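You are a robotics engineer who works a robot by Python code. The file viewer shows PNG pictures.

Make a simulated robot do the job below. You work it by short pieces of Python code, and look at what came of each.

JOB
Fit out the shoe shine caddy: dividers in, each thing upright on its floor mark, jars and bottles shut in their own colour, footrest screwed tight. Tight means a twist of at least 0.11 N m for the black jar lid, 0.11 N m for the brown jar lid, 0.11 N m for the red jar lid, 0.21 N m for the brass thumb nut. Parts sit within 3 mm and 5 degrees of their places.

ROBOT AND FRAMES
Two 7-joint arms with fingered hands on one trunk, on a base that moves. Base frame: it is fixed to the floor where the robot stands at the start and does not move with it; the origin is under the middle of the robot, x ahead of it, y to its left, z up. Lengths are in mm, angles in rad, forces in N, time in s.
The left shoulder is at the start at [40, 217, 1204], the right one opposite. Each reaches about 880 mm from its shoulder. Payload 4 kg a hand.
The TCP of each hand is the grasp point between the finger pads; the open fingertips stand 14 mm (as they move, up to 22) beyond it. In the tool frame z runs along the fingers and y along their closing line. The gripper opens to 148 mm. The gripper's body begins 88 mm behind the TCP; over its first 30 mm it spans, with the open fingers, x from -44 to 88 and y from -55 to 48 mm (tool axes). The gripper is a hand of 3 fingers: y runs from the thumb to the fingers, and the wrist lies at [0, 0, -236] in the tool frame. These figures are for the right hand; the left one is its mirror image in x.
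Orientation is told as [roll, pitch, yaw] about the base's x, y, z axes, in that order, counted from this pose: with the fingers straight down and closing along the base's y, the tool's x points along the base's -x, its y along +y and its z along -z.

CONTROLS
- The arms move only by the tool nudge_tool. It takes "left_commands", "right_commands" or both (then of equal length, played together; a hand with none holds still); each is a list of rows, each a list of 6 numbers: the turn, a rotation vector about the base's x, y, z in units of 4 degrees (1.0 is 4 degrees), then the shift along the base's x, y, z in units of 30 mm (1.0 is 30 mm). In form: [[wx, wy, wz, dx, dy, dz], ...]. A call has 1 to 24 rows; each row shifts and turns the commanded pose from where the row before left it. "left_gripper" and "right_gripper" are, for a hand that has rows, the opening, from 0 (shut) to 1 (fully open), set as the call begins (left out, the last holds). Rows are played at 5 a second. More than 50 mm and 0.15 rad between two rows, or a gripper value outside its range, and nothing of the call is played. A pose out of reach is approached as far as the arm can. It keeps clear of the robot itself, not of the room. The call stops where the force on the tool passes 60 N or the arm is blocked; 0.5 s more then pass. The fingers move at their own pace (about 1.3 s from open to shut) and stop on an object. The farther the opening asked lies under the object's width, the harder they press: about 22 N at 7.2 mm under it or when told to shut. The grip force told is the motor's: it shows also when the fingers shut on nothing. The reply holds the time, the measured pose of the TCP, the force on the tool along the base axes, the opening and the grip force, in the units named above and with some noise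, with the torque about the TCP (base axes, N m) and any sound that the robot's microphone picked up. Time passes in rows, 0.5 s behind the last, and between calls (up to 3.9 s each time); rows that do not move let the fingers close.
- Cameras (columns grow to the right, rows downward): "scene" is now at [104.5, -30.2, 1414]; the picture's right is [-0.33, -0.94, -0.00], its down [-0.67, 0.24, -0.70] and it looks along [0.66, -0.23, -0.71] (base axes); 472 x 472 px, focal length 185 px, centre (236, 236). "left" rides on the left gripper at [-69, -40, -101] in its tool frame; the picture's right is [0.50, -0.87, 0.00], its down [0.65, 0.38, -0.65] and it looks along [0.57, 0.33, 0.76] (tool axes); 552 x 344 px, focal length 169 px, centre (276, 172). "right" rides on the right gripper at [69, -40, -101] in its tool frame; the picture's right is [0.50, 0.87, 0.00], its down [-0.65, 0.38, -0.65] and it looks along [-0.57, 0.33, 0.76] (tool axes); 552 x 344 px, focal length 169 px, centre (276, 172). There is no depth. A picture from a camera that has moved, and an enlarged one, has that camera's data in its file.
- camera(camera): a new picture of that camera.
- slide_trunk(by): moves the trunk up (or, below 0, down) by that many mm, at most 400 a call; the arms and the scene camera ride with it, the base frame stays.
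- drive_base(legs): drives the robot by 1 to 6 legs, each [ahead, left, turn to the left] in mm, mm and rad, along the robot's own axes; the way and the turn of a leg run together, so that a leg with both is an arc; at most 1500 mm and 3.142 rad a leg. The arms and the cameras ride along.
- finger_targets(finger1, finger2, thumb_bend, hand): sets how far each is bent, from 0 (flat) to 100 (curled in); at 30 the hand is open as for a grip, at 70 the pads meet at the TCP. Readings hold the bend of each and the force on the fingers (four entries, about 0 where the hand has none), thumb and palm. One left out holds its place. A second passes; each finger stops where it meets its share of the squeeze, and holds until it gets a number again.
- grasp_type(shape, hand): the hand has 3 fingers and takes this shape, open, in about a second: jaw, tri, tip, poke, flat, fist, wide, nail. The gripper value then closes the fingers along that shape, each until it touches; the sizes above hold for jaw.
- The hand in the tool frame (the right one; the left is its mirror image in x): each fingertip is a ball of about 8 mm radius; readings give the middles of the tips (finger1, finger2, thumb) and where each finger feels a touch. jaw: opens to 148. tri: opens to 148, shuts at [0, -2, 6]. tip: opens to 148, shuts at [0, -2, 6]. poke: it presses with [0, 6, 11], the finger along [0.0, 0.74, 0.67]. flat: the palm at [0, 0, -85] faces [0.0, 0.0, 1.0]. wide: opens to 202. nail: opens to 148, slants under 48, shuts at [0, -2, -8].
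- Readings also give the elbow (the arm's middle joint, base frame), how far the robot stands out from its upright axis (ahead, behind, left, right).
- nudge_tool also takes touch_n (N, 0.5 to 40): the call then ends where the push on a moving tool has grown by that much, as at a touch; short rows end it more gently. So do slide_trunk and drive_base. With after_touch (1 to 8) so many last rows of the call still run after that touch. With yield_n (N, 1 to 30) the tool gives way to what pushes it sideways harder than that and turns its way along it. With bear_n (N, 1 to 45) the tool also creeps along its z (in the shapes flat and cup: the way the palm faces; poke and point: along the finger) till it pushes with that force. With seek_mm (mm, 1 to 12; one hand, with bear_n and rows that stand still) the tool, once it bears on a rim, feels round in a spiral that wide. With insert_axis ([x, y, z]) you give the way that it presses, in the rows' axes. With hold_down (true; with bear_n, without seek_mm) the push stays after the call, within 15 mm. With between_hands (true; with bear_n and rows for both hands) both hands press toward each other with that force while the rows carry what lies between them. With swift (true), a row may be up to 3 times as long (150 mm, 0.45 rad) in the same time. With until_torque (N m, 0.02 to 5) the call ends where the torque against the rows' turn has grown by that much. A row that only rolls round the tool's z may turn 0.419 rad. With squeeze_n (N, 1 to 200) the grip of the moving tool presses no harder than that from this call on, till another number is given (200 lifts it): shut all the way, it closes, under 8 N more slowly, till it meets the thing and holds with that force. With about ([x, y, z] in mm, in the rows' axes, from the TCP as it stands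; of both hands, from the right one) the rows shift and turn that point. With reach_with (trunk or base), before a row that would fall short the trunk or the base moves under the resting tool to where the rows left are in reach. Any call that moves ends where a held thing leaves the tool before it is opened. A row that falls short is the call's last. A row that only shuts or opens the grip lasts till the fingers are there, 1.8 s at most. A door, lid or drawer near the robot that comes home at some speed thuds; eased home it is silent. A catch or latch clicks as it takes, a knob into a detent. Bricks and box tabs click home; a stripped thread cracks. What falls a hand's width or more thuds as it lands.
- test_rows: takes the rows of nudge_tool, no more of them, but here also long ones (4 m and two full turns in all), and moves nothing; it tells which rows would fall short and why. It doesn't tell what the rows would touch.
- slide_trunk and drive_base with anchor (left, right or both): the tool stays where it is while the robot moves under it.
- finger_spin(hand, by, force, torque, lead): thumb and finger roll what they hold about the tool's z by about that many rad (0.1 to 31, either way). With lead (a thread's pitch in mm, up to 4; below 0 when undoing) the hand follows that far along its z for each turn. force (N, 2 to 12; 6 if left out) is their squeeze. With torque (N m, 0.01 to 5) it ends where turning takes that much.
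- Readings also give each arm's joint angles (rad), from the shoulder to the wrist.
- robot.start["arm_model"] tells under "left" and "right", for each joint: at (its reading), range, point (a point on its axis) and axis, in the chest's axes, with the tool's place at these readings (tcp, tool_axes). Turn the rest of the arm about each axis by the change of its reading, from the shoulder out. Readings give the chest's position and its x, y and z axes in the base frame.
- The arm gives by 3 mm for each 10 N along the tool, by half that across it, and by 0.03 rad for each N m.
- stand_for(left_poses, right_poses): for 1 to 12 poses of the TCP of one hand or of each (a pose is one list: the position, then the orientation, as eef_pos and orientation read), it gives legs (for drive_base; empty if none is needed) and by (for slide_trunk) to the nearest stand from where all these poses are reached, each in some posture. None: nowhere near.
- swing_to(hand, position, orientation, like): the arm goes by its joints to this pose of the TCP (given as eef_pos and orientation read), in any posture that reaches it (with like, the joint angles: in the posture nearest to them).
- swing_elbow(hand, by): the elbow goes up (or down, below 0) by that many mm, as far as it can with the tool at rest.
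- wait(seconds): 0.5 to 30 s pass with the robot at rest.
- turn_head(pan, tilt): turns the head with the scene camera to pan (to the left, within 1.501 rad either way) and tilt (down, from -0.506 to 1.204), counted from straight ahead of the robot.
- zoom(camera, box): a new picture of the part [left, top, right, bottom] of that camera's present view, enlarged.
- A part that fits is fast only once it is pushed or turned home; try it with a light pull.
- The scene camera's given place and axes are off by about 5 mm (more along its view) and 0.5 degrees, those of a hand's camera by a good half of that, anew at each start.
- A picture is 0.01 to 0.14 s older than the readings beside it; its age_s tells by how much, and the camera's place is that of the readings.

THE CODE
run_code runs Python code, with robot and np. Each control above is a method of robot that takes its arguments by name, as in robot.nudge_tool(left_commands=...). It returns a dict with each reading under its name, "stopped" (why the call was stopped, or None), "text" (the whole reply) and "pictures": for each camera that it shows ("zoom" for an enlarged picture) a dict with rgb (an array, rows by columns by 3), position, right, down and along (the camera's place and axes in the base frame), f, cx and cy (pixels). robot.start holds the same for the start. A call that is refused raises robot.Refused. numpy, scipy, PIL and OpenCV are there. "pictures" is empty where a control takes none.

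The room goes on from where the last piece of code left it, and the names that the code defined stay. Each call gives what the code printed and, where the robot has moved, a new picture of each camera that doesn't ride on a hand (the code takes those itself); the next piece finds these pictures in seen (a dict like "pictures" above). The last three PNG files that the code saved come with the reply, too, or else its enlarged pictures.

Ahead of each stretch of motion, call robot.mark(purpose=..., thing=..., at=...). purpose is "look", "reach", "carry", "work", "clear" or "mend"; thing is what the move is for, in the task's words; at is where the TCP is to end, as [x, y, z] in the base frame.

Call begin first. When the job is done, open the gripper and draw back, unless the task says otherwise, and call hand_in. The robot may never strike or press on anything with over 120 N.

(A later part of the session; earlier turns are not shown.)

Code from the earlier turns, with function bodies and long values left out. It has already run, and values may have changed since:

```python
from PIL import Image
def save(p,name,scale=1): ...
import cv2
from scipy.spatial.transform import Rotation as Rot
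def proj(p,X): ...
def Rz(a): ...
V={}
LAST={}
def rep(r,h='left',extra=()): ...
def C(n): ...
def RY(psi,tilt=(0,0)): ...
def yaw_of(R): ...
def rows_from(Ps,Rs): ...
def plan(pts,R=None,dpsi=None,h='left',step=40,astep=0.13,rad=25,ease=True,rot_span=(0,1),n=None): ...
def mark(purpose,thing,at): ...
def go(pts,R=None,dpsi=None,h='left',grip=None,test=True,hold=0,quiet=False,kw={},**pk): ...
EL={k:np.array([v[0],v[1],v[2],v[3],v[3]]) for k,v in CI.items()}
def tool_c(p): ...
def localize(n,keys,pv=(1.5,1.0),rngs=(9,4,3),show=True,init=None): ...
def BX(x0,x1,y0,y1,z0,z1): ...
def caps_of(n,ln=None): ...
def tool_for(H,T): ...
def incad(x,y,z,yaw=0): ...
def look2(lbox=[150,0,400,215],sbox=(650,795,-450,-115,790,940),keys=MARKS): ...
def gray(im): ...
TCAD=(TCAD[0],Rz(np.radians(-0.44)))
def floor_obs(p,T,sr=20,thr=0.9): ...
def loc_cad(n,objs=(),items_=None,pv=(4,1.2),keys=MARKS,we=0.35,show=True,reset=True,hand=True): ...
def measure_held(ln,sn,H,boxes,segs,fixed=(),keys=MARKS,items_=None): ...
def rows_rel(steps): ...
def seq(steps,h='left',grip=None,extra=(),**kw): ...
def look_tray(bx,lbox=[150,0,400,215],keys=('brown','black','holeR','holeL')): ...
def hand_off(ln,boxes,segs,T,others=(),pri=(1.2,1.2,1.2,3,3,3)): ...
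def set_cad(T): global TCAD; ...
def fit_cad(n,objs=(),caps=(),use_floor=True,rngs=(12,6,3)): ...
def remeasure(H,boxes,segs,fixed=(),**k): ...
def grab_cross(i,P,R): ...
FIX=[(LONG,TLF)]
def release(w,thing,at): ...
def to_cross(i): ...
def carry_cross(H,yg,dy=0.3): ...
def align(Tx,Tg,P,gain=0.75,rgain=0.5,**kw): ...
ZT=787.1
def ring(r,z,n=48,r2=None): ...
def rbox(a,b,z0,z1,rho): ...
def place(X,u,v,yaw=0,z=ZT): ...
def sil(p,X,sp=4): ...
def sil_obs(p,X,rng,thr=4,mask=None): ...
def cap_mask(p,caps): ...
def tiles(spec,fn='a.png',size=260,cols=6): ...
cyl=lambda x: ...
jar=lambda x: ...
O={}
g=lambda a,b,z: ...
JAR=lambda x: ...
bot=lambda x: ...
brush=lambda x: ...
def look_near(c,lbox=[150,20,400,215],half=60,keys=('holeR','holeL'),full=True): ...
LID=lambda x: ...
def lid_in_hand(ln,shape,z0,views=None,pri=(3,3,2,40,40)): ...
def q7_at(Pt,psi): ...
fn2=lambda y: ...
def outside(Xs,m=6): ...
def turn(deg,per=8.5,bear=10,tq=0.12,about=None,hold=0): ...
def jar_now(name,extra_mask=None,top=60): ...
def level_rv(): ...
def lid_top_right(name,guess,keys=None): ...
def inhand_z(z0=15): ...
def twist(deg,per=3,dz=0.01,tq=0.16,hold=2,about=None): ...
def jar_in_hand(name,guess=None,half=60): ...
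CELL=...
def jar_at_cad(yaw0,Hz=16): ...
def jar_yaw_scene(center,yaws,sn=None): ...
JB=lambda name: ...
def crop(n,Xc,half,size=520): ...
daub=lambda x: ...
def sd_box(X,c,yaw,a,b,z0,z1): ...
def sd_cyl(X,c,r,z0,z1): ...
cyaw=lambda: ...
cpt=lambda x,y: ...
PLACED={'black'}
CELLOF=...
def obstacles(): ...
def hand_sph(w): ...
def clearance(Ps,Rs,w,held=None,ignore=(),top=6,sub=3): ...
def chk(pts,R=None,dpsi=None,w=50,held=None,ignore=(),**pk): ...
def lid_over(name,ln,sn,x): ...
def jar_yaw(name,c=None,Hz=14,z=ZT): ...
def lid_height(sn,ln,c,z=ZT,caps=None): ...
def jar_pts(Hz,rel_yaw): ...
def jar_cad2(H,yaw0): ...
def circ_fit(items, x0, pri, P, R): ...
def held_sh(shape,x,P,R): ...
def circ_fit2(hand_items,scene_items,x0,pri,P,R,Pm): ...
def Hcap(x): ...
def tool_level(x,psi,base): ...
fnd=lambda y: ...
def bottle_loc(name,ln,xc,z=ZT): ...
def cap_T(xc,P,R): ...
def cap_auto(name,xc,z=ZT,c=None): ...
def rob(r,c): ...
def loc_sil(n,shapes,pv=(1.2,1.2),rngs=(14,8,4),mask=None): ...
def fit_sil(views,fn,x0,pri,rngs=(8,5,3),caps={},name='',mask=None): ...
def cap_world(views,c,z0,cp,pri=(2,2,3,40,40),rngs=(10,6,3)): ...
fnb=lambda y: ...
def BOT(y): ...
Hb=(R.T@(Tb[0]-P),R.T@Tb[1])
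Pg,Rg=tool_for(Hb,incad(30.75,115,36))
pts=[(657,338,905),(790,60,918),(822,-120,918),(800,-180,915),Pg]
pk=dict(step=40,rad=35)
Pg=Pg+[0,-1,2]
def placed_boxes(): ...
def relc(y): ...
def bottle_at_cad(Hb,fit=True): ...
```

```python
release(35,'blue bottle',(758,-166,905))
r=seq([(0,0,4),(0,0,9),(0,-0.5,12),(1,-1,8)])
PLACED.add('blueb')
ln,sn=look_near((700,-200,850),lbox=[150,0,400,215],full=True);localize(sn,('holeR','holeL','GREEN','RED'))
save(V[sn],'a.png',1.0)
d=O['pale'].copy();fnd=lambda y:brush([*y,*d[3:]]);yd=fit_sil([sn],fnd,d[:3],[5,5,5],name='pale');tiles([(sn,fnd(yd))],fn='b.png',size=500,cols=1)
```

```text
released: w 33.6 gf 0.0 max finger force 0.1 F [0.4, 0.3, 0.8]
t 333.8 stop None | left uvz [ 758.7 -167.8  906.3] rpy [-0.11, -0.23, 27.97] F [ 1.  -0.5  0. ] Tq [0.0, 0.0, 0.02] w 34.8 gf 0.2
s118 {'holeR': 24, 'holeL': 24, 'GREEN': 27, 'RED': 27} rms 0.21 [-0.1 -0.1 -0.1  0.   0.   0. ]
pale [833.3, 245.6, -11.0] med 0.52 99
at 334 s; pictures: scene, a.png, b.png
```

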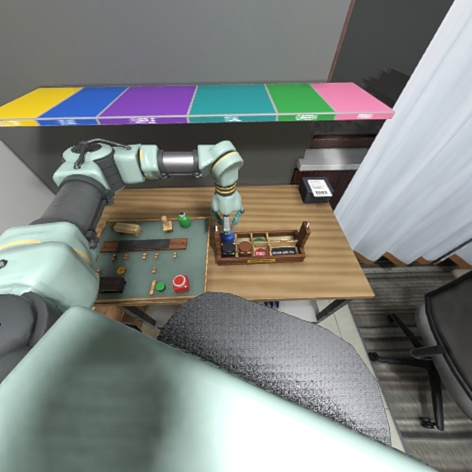

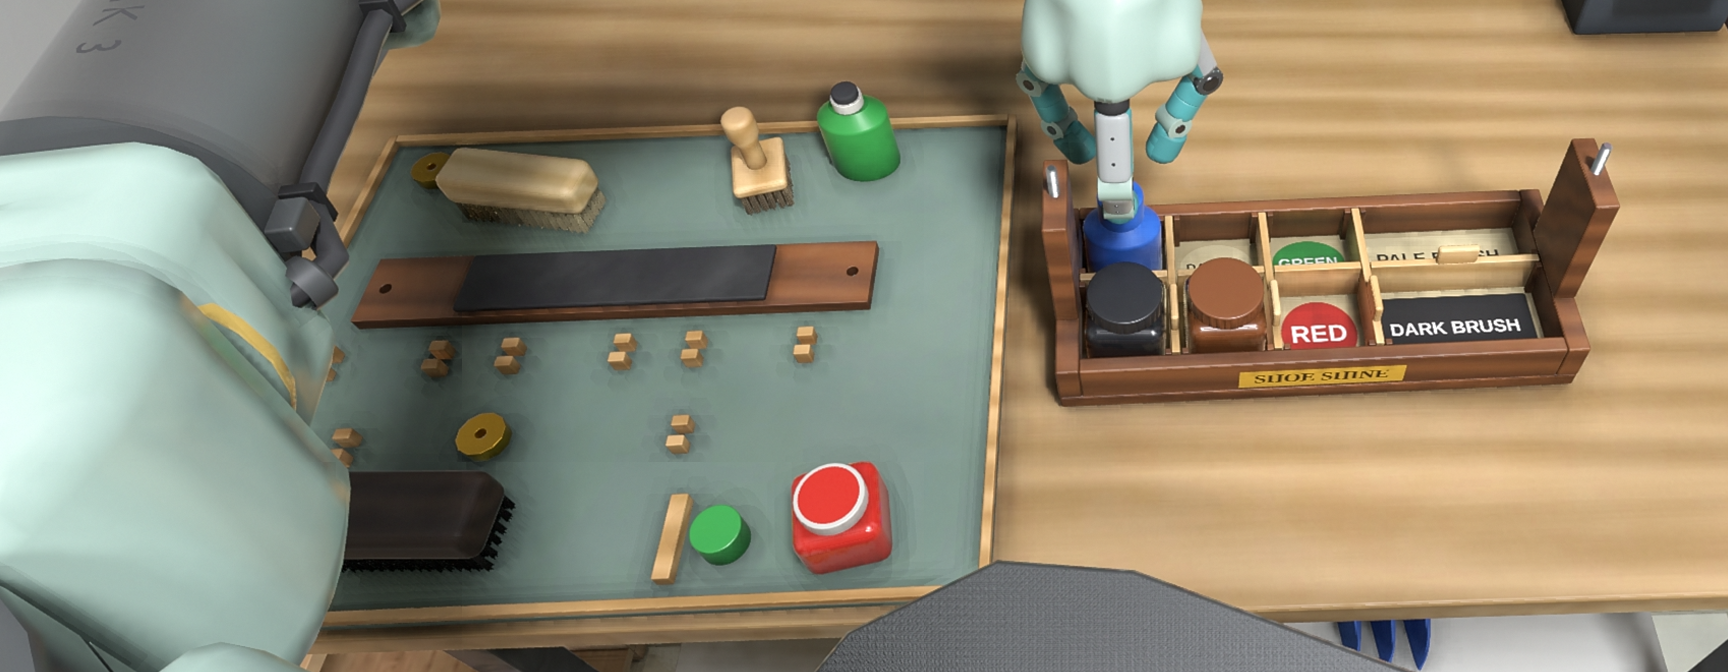

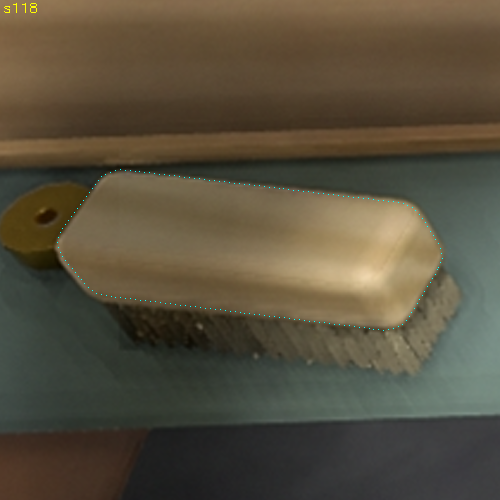

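```python
O['pale'][:3]=[833.2,245.7,-10.5]
c=O['pale'];Rb=Rz(np.radians(c[2]));G=np.r_[c[:2],ZT+46.5]+Rb@[-13,-25,0];psi=c[2]+90;print(G,psi)
pts=[(826,-172,910),(822,-40,912),(812,150,895),G+[0,-4,35],G+[0,0,20]]
pk=dict(step=40,rad=30,rot_span=(0.2,0.9))
chk(pts,RY(psi),None,66,**pk)
Ps,Rs=plan(pts,RY(psi),**pk);print(robot.test_rows(left_commands=rows_from(Ps,Rs))['text'])
```

```text
[815.9 223.5 833.6] 79.5
clear: [('pale', 9.5, [816, 223, 854]), ('post+1', 9.6, [818, -153, 910]), ('blueb', 16.6, [784, -169, 908]), ('shelf', 17.6, [825, -144, 910]), ('daub', 18.7, [814, 118, 898]), ('greenb', 30.3, [817, 55, 903])] 14 rows
every row is in reach
left fingertips at the last pose, as now bent (base frame): [[839.0, -89.0, 848.0], [815.0, -126.0, 848.0], [858.0, -128.0, 848.0]]
at 334 s; pictures: scene
```

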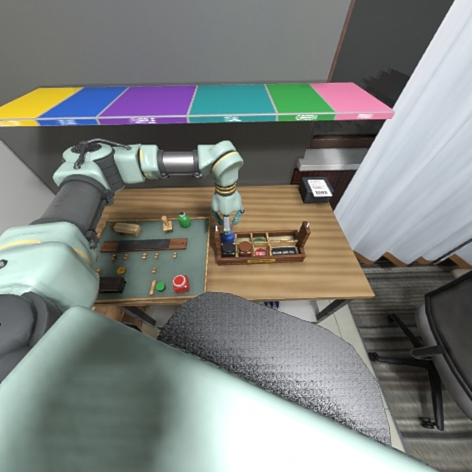

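```python
pts=[(818,-172,922),(818,-40,920),(812,150,897),G+[0,-4,35],G+[0,0,20]]
chk(pts,RY(psi),None,66,**pk)
mark('reach','pale brush',G)
r=go(pts,RY(psi),grip=66,hold=1,**pk)
ln,sn=look_near((833,245,830),lbox=[150,0,400,215],full=False,half=70)
P,R=loc_sil(ln,brush(O['pale']),pv=(1.2,1.0))
yy=fit_sil([ln,sn],brush,O['pale'],[1,1,2,2,2,2,1,1],caps={ln:caps_of(ln),sn:caps_of(ln)},name='pale')
tiles([(ln,brush(yy)),(sn,brush(yy))],size=700,cols=2);print(LAST['left_bend'],LAST['left_fingertips'])
```

```text
clear: [('pale', 9.5, [816, 223, 854]), ('post+1', 10.2, [813, -150, 920]), ('blueb', 21.0, [773, -169, 910]), ('daub', 21.8, [813, 120, 901]), ('shelf', 22.4, [818, -65, 920]), ('greenb', 35.7, [815, 46, 910])] 14 rows
t 337.9 stop None | left uvz [815.2 223.1 852.4] rpy [0.23, -0.29, 79.08] F [ 0.3  0.  -0.3] Tq [-0.045, 0.003, 0.01] w 65.5 gf 0.0
l119 loc [-0.2  0.3 -0.2  0.3 -0.3 -0.5] med 0.97 406 tool [815.8 223.9 852.8]
pale [833.2, 245.7, -9.9, 34.1, 98.6, 20.7, 46.5, 7.2] med 0.49 558
[53.0, 52.0, 52.0] [[-35.0, 20.7, 5.6], [34.7, 20.8, 5.7], [0.3, -41.5, 5.5]]
at 338 s; pictures: scene, a.png
```

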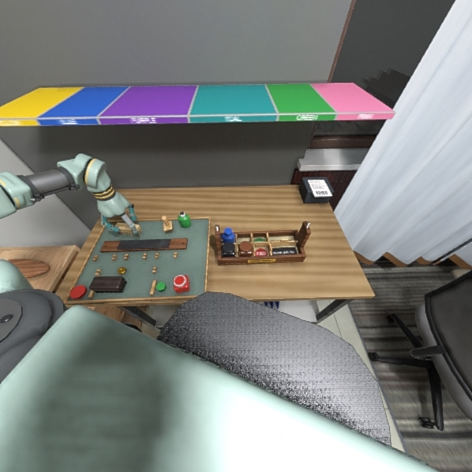

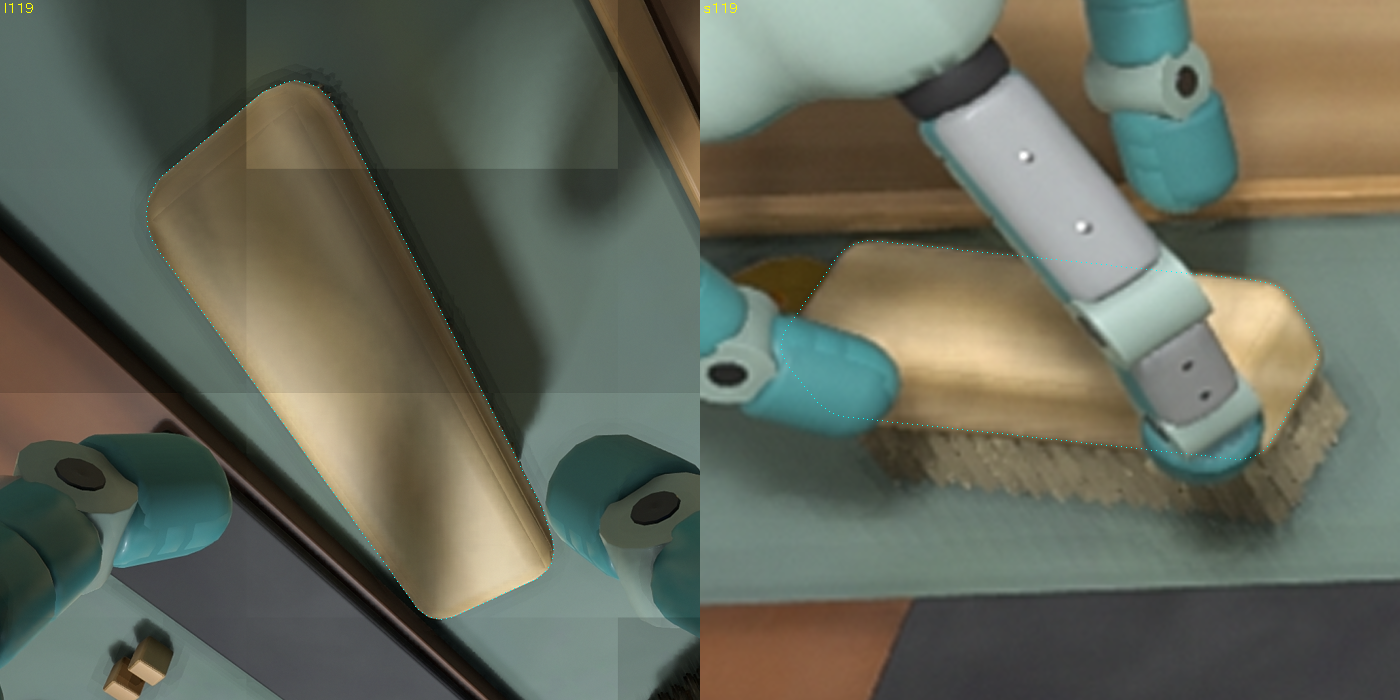

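```python
O['pale']=yy;c=yy;Rb=Rz(np.radians(c[2]));G=np.r_[c[:2],ZT+46.8]+Rb@[-13.5,-24,0];d=G-P;print(d)
r=seq([(d[0]*.7,d[1]*.7,-6,0,0,0.9),(0,0,-8),(0,0,d[2]+14)],touch_n=3,squeeze_n=16)
r=robot.finger_targets(finger1=66,finger2=66,thumb_bend=54.3,hand='left');rep(r,'left',('left_fingertips','left_finger forces','left_bend','left_touch'))
ln,sn=look_near((833,245,830),lbox=[150,0,400,215],full=False,half=70);P,R=tool_c(C(ln))
BD=O['pale'][3:].copy()
def BRU(y,BD=None):
    BD=globals()['BD'] if BD is None else BD
    Rt=Rot.from_rotvec([y[4]/1000,y[5]/1000,0]).as_matrix()@Rz(np.radians(y[3]));return [rbox(*BD)@Rt.T+y[:3]]
y=fit_sil([ln,sn],BRU,[c[0],c[1],ZT,c[2],0,0],[3,3,1,4,20,40],rngs=(12,6,3),caps={ln:caps_of(ln),sn:caps_of(ln)},name='pale')
tiles([(ln,BRU(y)),(sn,BRU(y))],size=700,cols=2);print(P)
```

```text
[ -0.    0.4 -18.9]
t 339.3 stop None | left uvz [814.8 223.2 834.6] rpy [0.34, -0.17, 80.17] F [ 0.3 -0.1  0.3] Tq [-0.039, 0.016, -0.01] w 65.5 gf 0.0
t 340.7 stop None | left uvz [814.4 223.3 834.6] rpy [0.34, -0.23, 79.99] F [0.1 0.7 1.1] Tq [0.034, -0.029, 0.04] w 35.2 gf 1.5
    left_fingertips [[-14.8, 8.9, 7.3], [15.6, 8.3, 7.9], [-0.2, -38.8, 6.0]]
    left_finger forces [1.0, 0.7, 0.0, 0.0, 1.3, 0.0]
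    left_bend [65.0, 65.0, 54.0]
    left_touch [[-15.0, 1.8, 7.3], [14.0, 2.0, 7.3], [-0.2, -31.4, 5.5]]
pale [833.5, 245.9, 786.9, -9.4, 7.5, 3.2] med 0.33 515
[815.1 224.3 834.9]
at 341 s; pictures: scene, a.png
```

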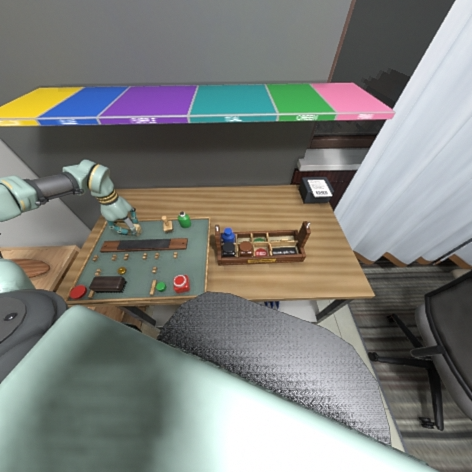

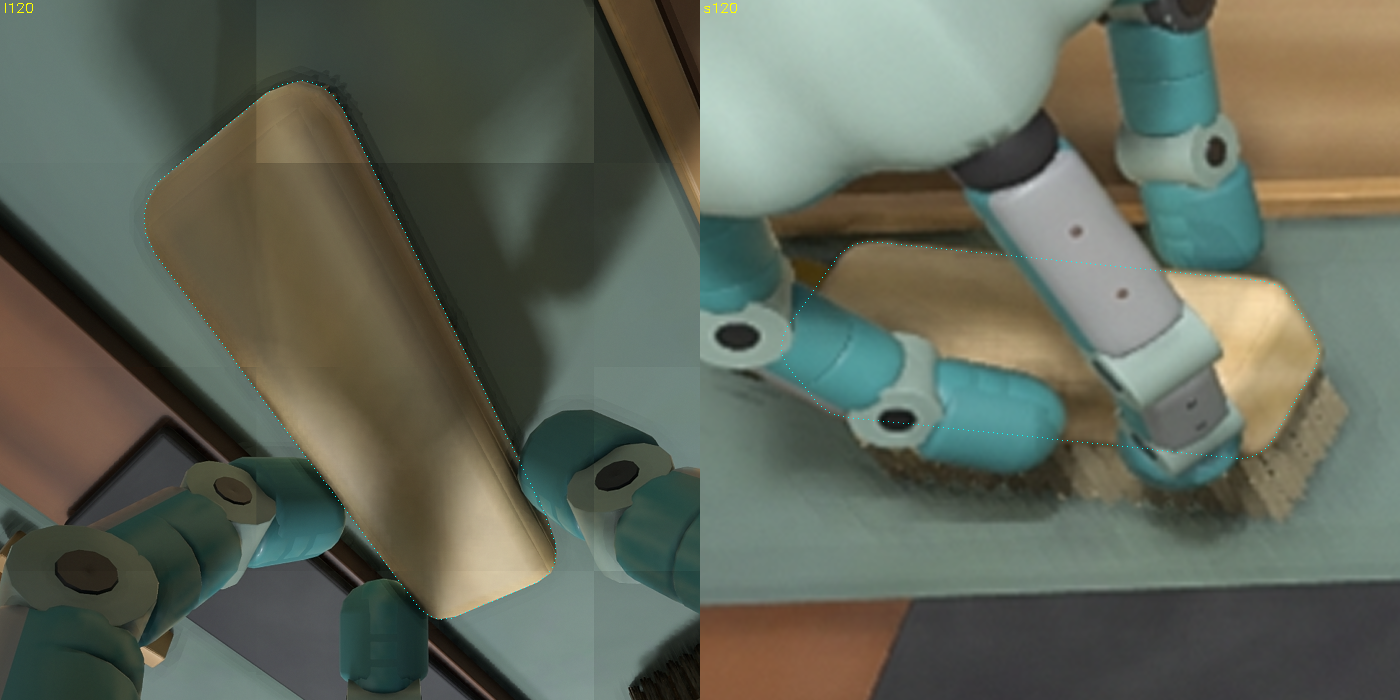

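```python
r=robot.finger_targets(finger1=67,finger2=67,thumb_bend=56.5,hand='left');rep(r,'left',('left_fingertips','left_finger forces','left_bend','left_touch'))
```

```text
t 341.6 stop None | left uvz [814.9 223.2 834.9] rpy [0.06, -0.23, 80.11] F [1.2 0.4 1. ] Tq [-0.03, -0.056, -0.01] w 31.3 gf 12.4
    left_fingertips [[-10.7, 7.6, 6.3], [11.3, 7.6, 5.6], [-0.4, -35.8, 6.9]]
    left_finger forces [6.7, 5.5, 0.0, 0.1, 13.1, 0.1]
    left_bend [67.0, 67.0, 56.0]
    left_touch [[-10.9, 2.5, 6.2], [11.2, 3.2, 5.7], [-1.0, -31.5, 6.6]]
at 342 s; pictures: scene
```

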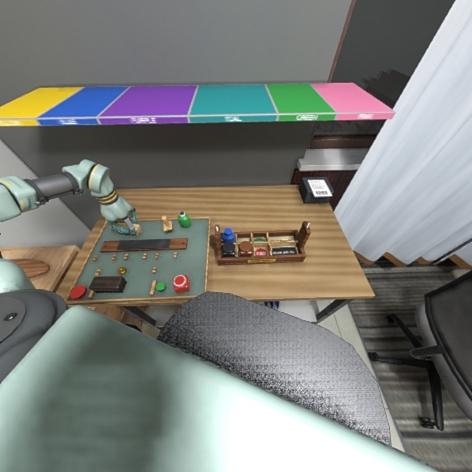

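```python
mark('carry','pale brush',(773,-350,844))
r=seq([(0,0,4),(0,0,9),(-1,-1,10)],extra=('left_finger forces',))
ln,sn=look_near((833,245,850),lbox=[150,0,400,215],full=False,half=70);P,R=tool_c(C(ln))
y=fit_sil([ln,sn],BRU,[c[0]-1,c[1]-1,P[2]-47.7,c[2],0,0],[3,3,2,4,30,40],rngs=(12,6,3),caps={ln:caps_of(ln),sn:caps_of(ln)},name='pale')
tiles([(ln,BRU(y)),(sn,BRU(y))],size=600,cols=2);print(P)
Tof=lambda y:(np.array(y[:3]),Rot.from_rotvec([y[4]/1000,y[5]/1000,0]).as_matrix()@Rz(np.radians(y[3])))
T=Tof(y);Hb=(R.T@(T[0]-P),R.T@T[1]);print(Hb[0])
held=(np.r_[BRU(y)[0][::2],(BRU(y)[0][::2]-[0,0,20])]-P)@R
Pg,Rg=tool_for(Hb,incad(30.75,-91.6,40,180));print(Pg,yaw_of(Rg))
pts=[(805,205,915),(800,60,925),(820,-100,925),(818,-220,915),(785,-340,900),Pg]
pk=dict(step=42,rad=35,astep=0.149,rot_span=(0.02,0.98))
dp=yaw_of(Rg)-yaw_of(R)
chk(pts,Rg,dp,50,held=held,ignore=('pale',),**pk)
Ps,Rs=plan(pts,Rg,dp,**pk);print(robot.test_rows(left_commands=rows_from(Ps,Rs)[:24])['text'])
```

```text
t 343.0 stop None | left uvz [816.1 222.  856.9] rpy [0.34, -0.11, 80.05] F [ 0.6 -0.1 -0.2] Tq [-0.012, 0.028, -0.03] w 31.3 gf 12.6
    left_finger forces [6.8, 5.9, 0.1, 0.1, 12.8, 0.0]
pale [835.4, 242.6, 808.7, -9.7, -23.5, -72.1] med 0.64 324
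[816.2 221.9 857.7]
[-23.4 -15.7  49. ]
[ 770.2 -350.2  886.2] -89.58286626079752
clear: [('post-1', 4.5, [770, -350, 886]), ('caddy', 10.8, [770, -350, 886]), ('daub', 11.6, [801, 68, 924]), ('blueb', 15.7, [819, -155, 920]), ('greenb', 16.5, [806, 10, 925]), ('foot', 24.4, [816, 222, 857])] 23 rows
every row is in reach
left fingertips at the last pose, as now bent (base frame): [[573.0, -637.0, 882.0], [582.0, -617.0, 881.0], [537.0, -610.0, 877.0]]
at 343 s; pictures: scene, a.png
```

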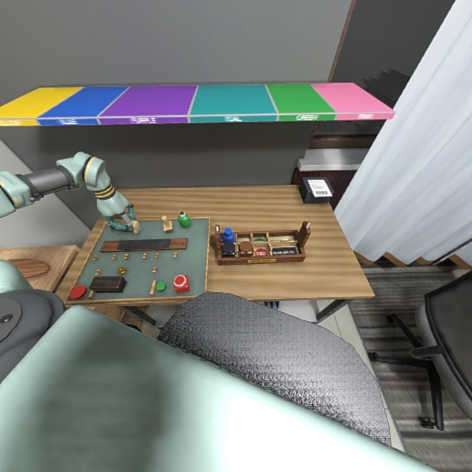

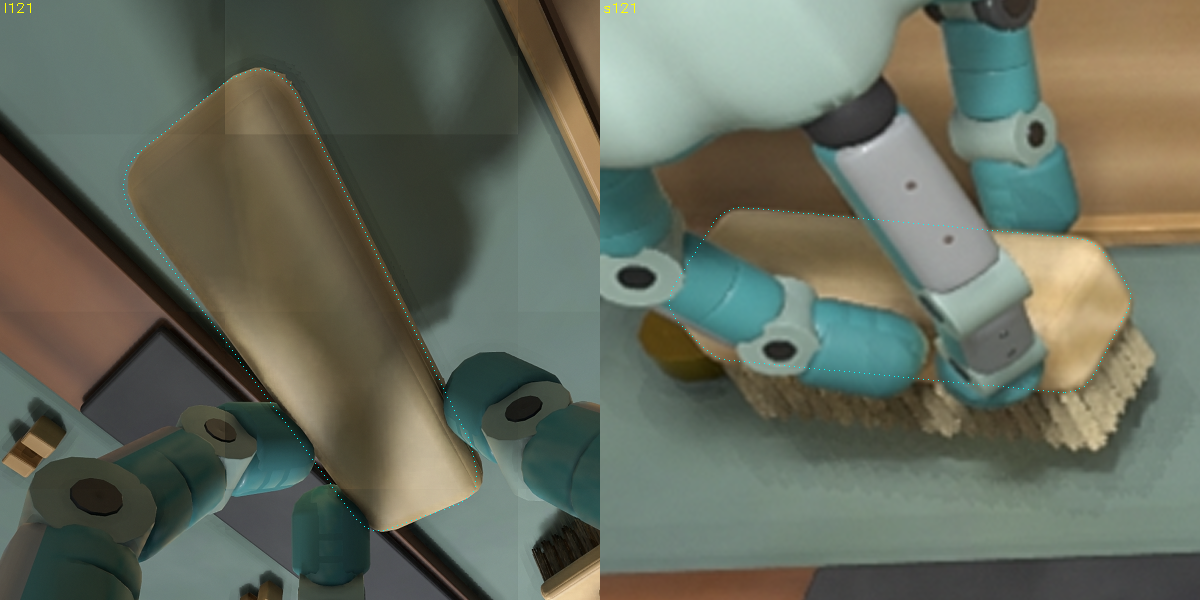

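```python
cp=caps_of(ln)
for t0 in (0,-50,-100):
    y=fit_sil([ln,sn],BRU,[835,243,P[2]-48+t0*0.024,c[2],t0,0],[3,3,3,4,80,40],rngs=(20,12,6,3),caps={ln:cp,sn:cp},name='pale')
q=crop(ln,(834,244,845),65,800);q2=crop(sn,(834,244,835),70,800)
ims=[]
for qq in(q,q2):
    im=qq['rgb'].copy()
    for z in sil(qq,BRU(y)[0],6)[0]: cv2.circle(im,(int(z[0]),int(z[1])),0,(0,255,255),1)
    ims.append(im)
Image.fromarray(np.hstack(ims)).save('a.png')
```

```text
pale [833.1, 243.0, 808.8, -9.5, -7.0, 25.7] med 0.51 505
pale [833.4, 242.8, 808.7, -9.4, -11.4, 17.0] med 0.37 504
pale [832.3, 242.6, 808.3, -10.9, -25.4, 28.1] med 0.92 311
at 343 s; pictures: a.png
```

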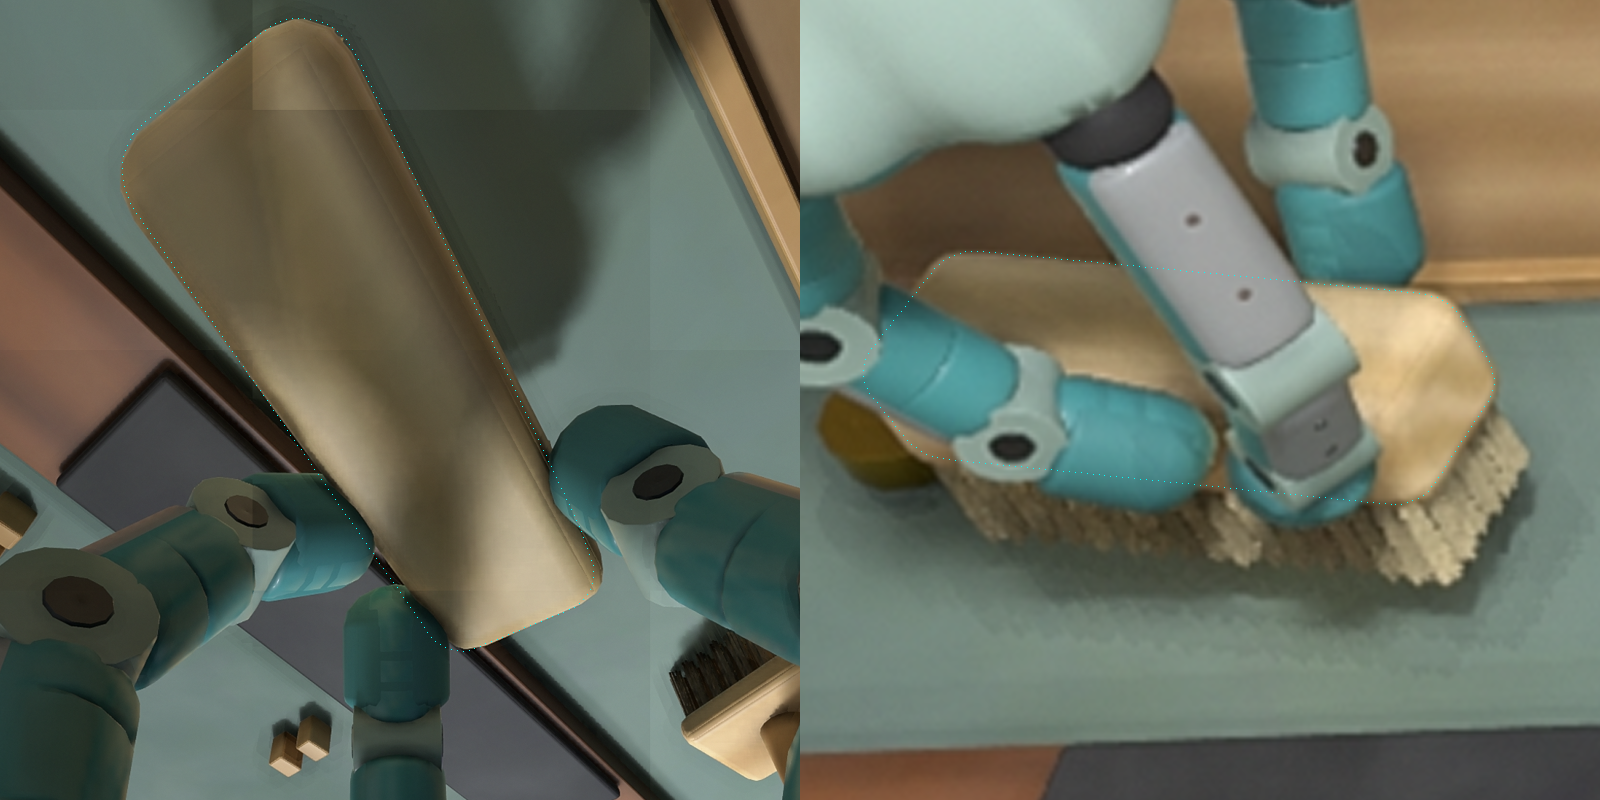

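```python
y=np.array([833.4,242.8,808.7,-9.4,-10,15]);T=Tof(y);Hb=(R.T@(T[0]-P),R.T@T[1]);print(Hb[0])
Pg,Rg=tool_for(Hb,incad(32,-87,40,180));print(Pg,yaw_of(Rg))
pts=[(803,205,920),(798,60,930),(820,-100,928),(818,-220,918),(787,-335,902),Pg]
dp=yaw_of(Rg)-yaw_of(R)
chk(pts,Rg,dp,50,held=held,ignore=('pale',),**pk)
r=go(pts,Rg,dp,hold=1,**pk)
def yT(T):
    ax=T[1][:,2];rv=np.cross([0,0,1],ax);Rr=Rot.from_rotvec(rv).as_matrix().T@T[1];return np.array([*T[0],np.degrees(np.arctan2(Rr[1,0],Rr[0,0])),rv[0]*1000,rv[1]*1000])
def thing_at_cad(Hb,fn,boxes,pri=(1.5,1.5,1.2,2,20,20),fit=True,lbox=[150,0,400,215],rngs=(12,6,3)):
    ks=[k for k in('GREEN','RED') if k in EL]
    ln,sn=look2(lbox=lbox,keys=ks+[k for k in('holeR','holeL') if k in EL]);P,R=tool_c(C(ln));T=(P+R@Hb[0],R@Hb[1])
    loc_cad(ln,[(boxes,T)]+placed_boxes()+FIX,pv=(1.2,1.2),keys=ks);cp=caps_of(ln);P,R=tool_c(C(ln));T=(P+R@Hb[0],R@Hb[1])
    y=y0=yT(T);print('by hand pose',relc(y0))
    if fit: y=fit_sil([ln,sn],fn,y0,pri,rngs=rngs,caps={ln:cp,sn:cp},name='thing');print('fit',relc(y))
    tiles([(ln,fn(y)),(sn,fn(y))],size=750,cols=2);return y,P,R,ln,sn
PB=[BX(-17,17,-49.5,49.5,0,47)]
y,P,R,ln,sn=thing_at_cad(Hb,BRU,PB)
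```

```text
[-23.2 -13.7  49. ]
[ 773.9 -345.7  884.9] -89.86963169255841
clear: [('post-1', 9.1, [774, -346, 885]), ('caddy', 9.8, [774, -346, 885]), ('blueb', 13.8, [819, -161, 923]), ('daub', 14.1, [800, 63, 929]), ('greenb', 18.5, [806, 4, 929]), ('shelf', 18.8, [819, -122, 926])] 23 rows
t 348.8 stop None | left uvz [ 772.4 -346.5  884.5] rpy [-0.57, -1.43, -89.66] F [-0.3 -0.  -1.3] Tq [0.028, 0.012, -0.02] w 31.2 gf 12.9
s122 {'GREEN': 27, 'RED': 27} rms 0.13 [-0.1  0.   0.1 -0.   0.  -0. ]
l122 [(138, 0.07), (306, 0.82)] [-2.1 -1.7  0.3 -0.1 -0.8  0.4] sd [0.3 0.7 0.7 0.2 0.1 0.1]
by hand pose [  30.9  -88.2   41.1 -179.7   -0.5    0.2]
thing [758.8, -371.1, 837.5, -179.2, -2.9, -0.4] med 0.18 520
fit [  30.8  -88.2   41.1 -179.8   -0.2   -0. ]
at 349 s; pictures: scene, a.png
```

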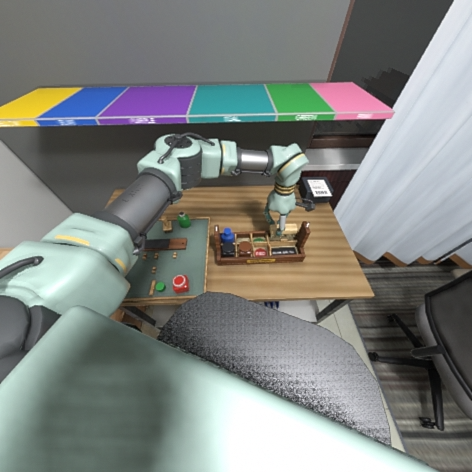

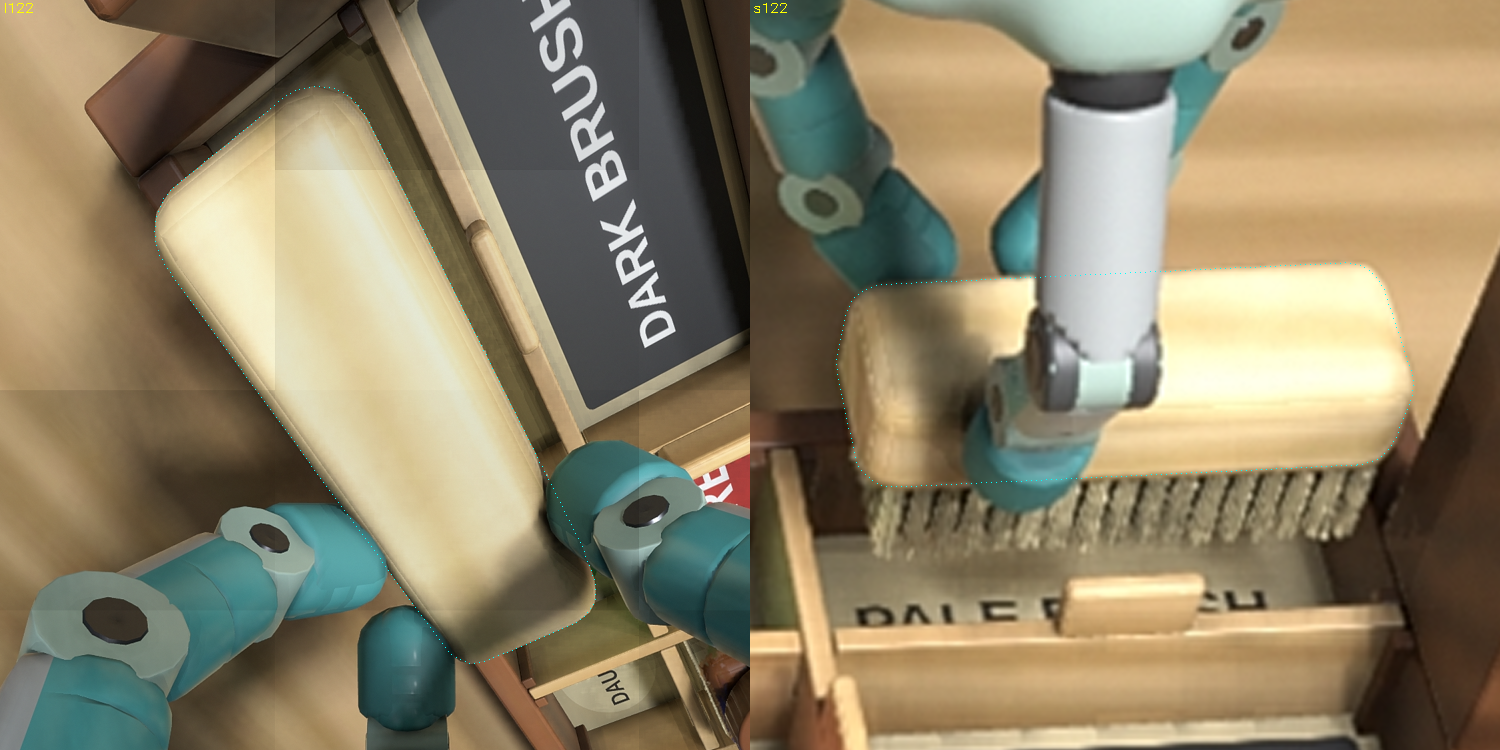

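```python
def ortho_cad(n,z,box,k=6):
    x0,x1,y0,y1=box;ys=np.arange(y1,y0,-1/k);xs=np.arange(x1,x0,-1/k);Y,X=np.meshgrid(ys,xs)
    Pw=np.stack([X,Y,0*X+z],-1)@TCAD[1].T+TCAD[0];q=proj(C(n),Pw).astype(np.float32)-.5
    im=cv2.remap(V[n]['rgb'],q[...,0],q[...,1],cv2.INTER_CUBIC)
    for yy_ in np.arange(np.ceil(y0/10)*10,y1,10):
        cc=int((y1-yy_)*k);cv2.line(im,(cc,0),(cc,8),(255,255,0),1);cv2.putText(im,str(int(yy_)),(cc-12,20),0,0.35,(255,255,0),1)
    for xx_ in np.arange(np.ceil(x0/10)*10,x1,10):
        rr=int((x1-xx_)*k);cv2.line(im,(0,rr),(8,rr),(255,255,0),1);cv2.putText(im,str(int(xx_)),(10,rr+4),0,0.35,(255,255,0),1)
    return im
a=ortho_cad(ln,0,(-60,20,-155,-25));b=ortho_cad(ln,44,(-20,20,-155,-25))
Image.fromarray(np.vstack([a,b])).save('a.png')
```

```text
at 349 s; pictures: a.png
```

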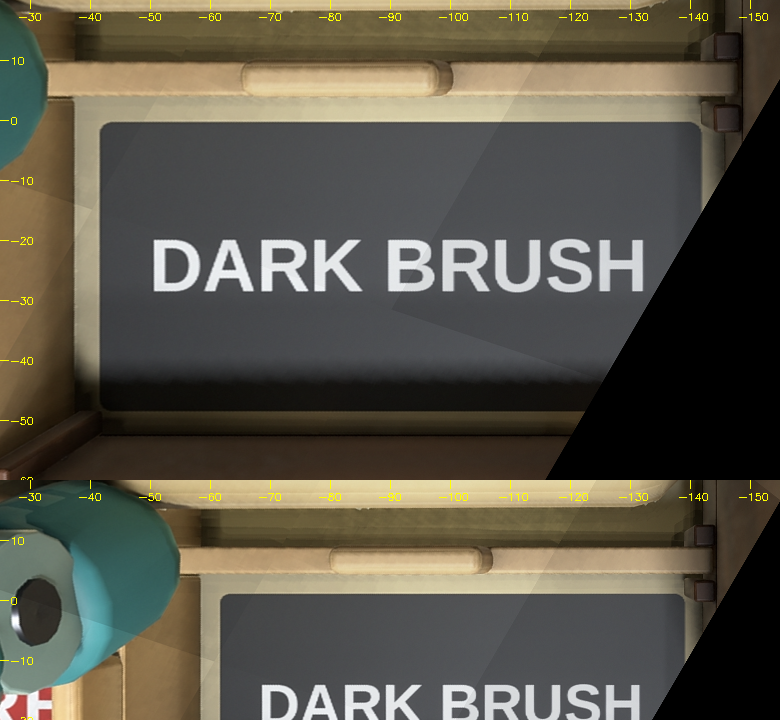

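```python
T=Tof(y);Hb=(R.T@(T[0]-P),R.T@T[1])
r=seq([(0.7,-1.6,-2),(0.3,-1.0,-4),(0,0,-7),(0,0,-8),(0,0,-8),(0,0,-6)],touch_n=3)
y,P,R,ln,sn=thing_at_cad(Hb,BRU,PB)
```

```text
t 351.0 stop None | left uvz [ 773.2 -348.2  849.9] rpy [-0.69, -1.43, -89.66] F [-0.8 -1.  -0.7] Tq [0.05, 0.01, 0.04] w 31.2 gf 12.5
s123 {'GREEN': 27, 'RED': 27} rms 0.14 [-0.  -0.   0.1 -0.1  0.   0. ]
l123 [(120, 0.07), (190, 0.87), (25, 0.31)] [-0.7  1.7  0.9 -0.1 -0.3  0.5] sd [0.2 1.  1.  0.2 0.1 0.1]
by hand pose [  32.1  -90.4    5.8 -179.8   -0.1    0.1]
thing [760.1, -373.2, 802.4, -179.1, -0.0, 1.0] med 0.19 523
fit [  32.2  -90.3    5.9 -179.7   -0.     0.1]
at 351 s; pictures: scene, a.png
```

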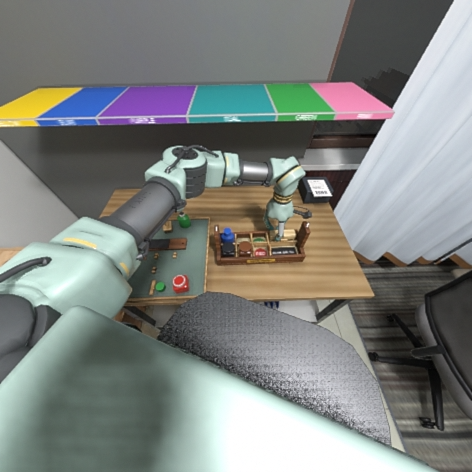

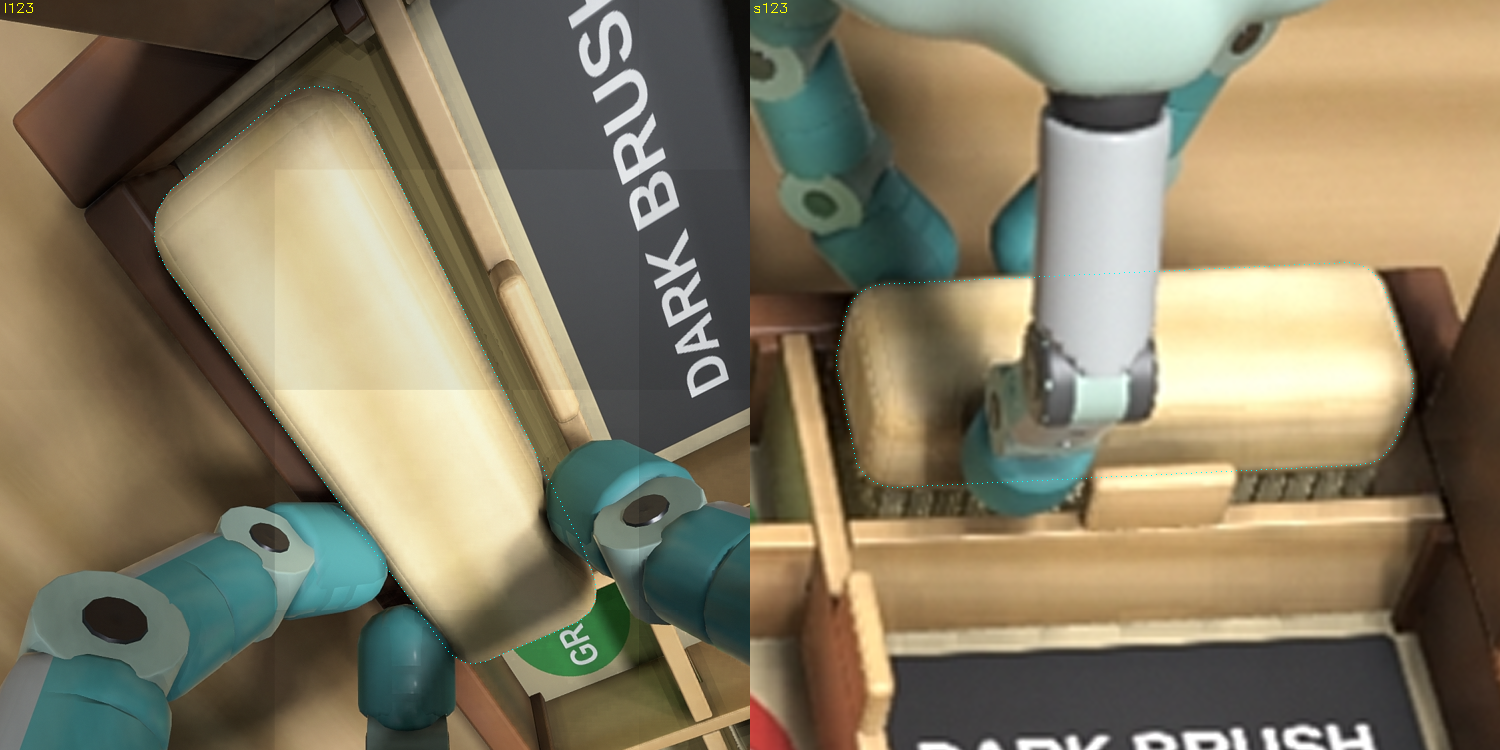

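```python
r=seq([(-0.2,-0.9,-2),(0,0,-2),(0,0,-1.2),(0,0,-1),(0,0,-1),(0,0,-1)],touch_n=2,extra=('left_touch','left_finger forces'))
y,P,R,ln,sn=thing_at_cad(Hb,BRU,PB)
```

```text
t 352.4 stop None | left uvz [ 773.6 -349.3  843.8] rpy [-0.69, -1.43, -89.66] F [-0.1 -0.8  0.3] Tq [0.012, 0.049, -0.04] w 31.2 gf 12.6
    left_touch [[-11.0, 3.0, 5.6], [11.3, 2.9, 6.5], [0.2, -31.1, 7.7]]
    left_finger forces [6.7, 6.1, 0.0, 0.1, 13.0, 0.0]
s124 {'GREEN': 27, 'RED': 27} rms 0.14 [-0.  -0.1  0.1 -0.1  0.   0. ]
l124 [(118, 0.07), (182, 0.89), (23, 0.27)] [-2.2  0.5  0.6  0.5 -1.  -0.8] sd [0.3 0.8 0.8 0.2 0.1 0.1]
by hand pose [  31.2  -90.7   -1.3 -179.8   -0.1    0.2]
thing [759.4, -373.8, 795.5, -179.4, -5.5, -4.0] med 0.24 485
fit [  31.4  -90.9   -1.  -180.    -0.3   -0.2]
at 352 s; pictures: scene, a.png
```

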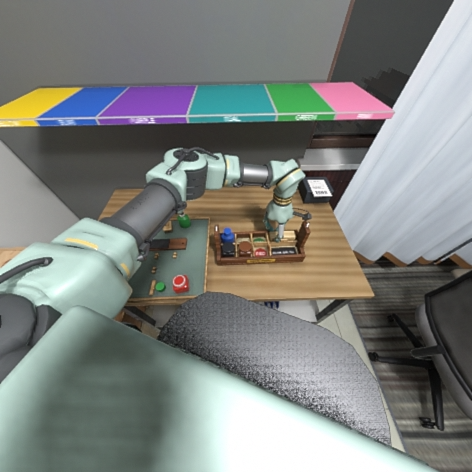

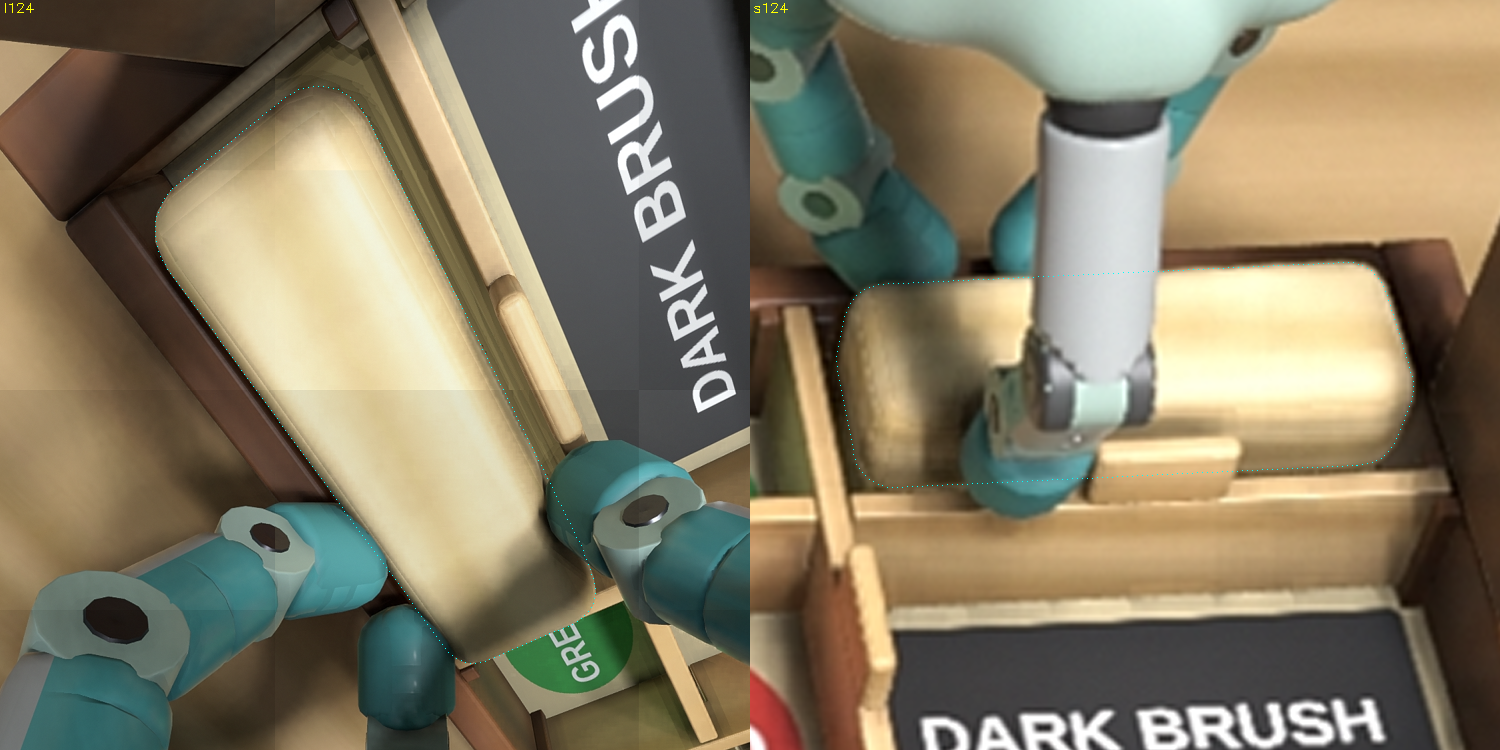

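```python
mark('clear','pale brush',(773,-349,880))
r=robot.finger_targets(finger1=60,finger2=60,thumb_bend=53.3,hand='left');rep(r,'left',('left_fingertips','left_finger forces','left_bend','left_touch'))
y,P,R,ln,sn=thing_at_cad(Hb,BRU,PB)
```

```text
t 353.5 stop None | left uvz [ 773.8 -347.   842.6] rpy [-0.69, -1.43, -89.6] F [ 0.3 -0.2 -0.5] Tq [-0.004, 0.009, 0.01] w 42.5 gf 0.1
    left_fingertips [[-21.6, 12.5, 6.3], [22.6, 12.8, 5.8], [-0.2, -39.6, 6.2]]
    left_finger forces [0.0, 0.0, 0.0, 0.0, 0.0, 0.0]
    left_bend [60.0, 60.0, 53.0]
    left_touch None
s125 {'GREEN': 27, 'RED': 27} rms 0.14 [-0.1 -0.   0.1 -0.1  0.1  0. ]
l125 [(116, 0.08), (186, 0.81), (24, 0.27)] [ 0.3  4.1  3.2 -0.2  0.  -0.7] sd [0.3 1.2 1.1 0.2 0.1 0.1]
by hand pose [  31.3  -90.9   -2.1 -179.8   -0.1    0.2]
thing [758.7, -373.7, 795.4, -178.8, -6.8, 2.4] med 0.32 559
fit [  30.7  -90.9   -1.1 -179.4   -0.4    0.1]
at 354 s; pictures: scene, a.png
```

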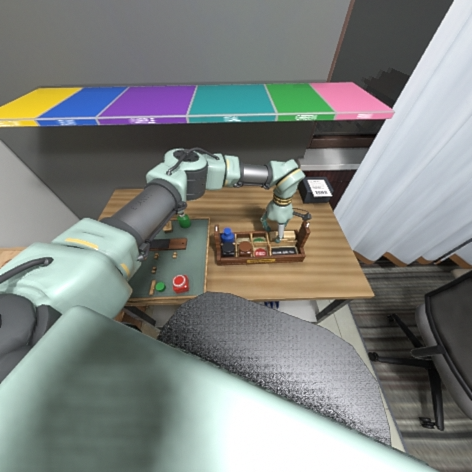

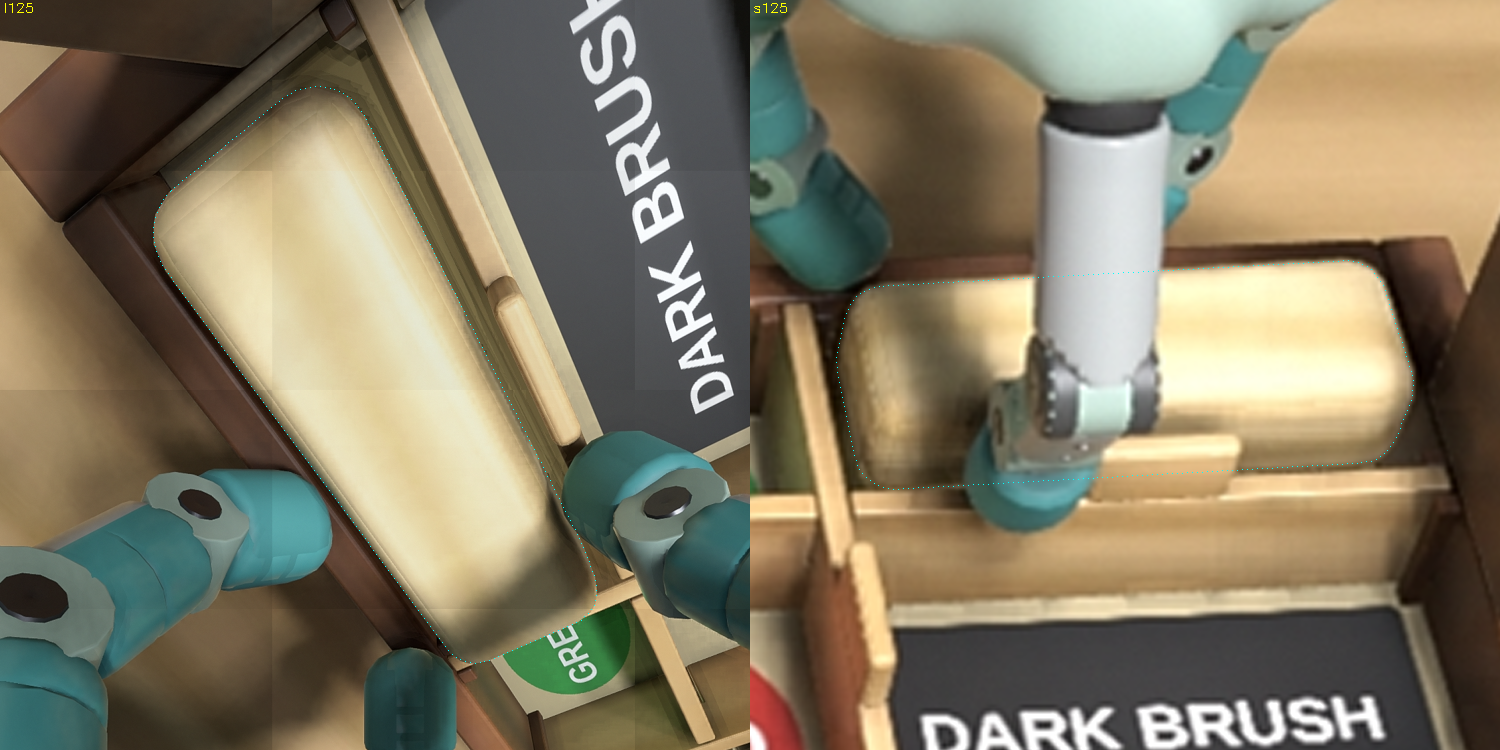

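```python
r=robot.slide_trunk(by=60);rep(r)
PLACED.add('pale')
ln,sn=look_near((700,-200,850),lbox=[150,0,400,215],full=True);localize(sn,('holeR','holeL','GREEN','RED'))
save(V[sn],'a.png',1.0)
d=O['dark'].copy();fnd=lambda y:brush([*y,*d[3:]]);yd=fit_sil([sn],fnd,d[:3],[5,5,5],name='dark');tiles([(sn,fnd(yd))],fn='b.png',size=400,cols=1)
```

```text
t 355.0 stop None | left uvz [ 772.5 -348.3  902.5] rpy [-0.8, -1.43, -89.66] F [-0.  -0.8  0.1] Tq [-0.011, -0.026, 0.01] w 42.9 gf 0.1
s126 {'holeR': 24, 'GREEN': 28, 'RED': 29} rms 0.24 [-0.  -0.  -0.1  0.  -0.  -0. ]
dark [592.0, 231.2, -5.5] med 0.64 28
at 355 s; pictures: scene, a.png, b.png
```

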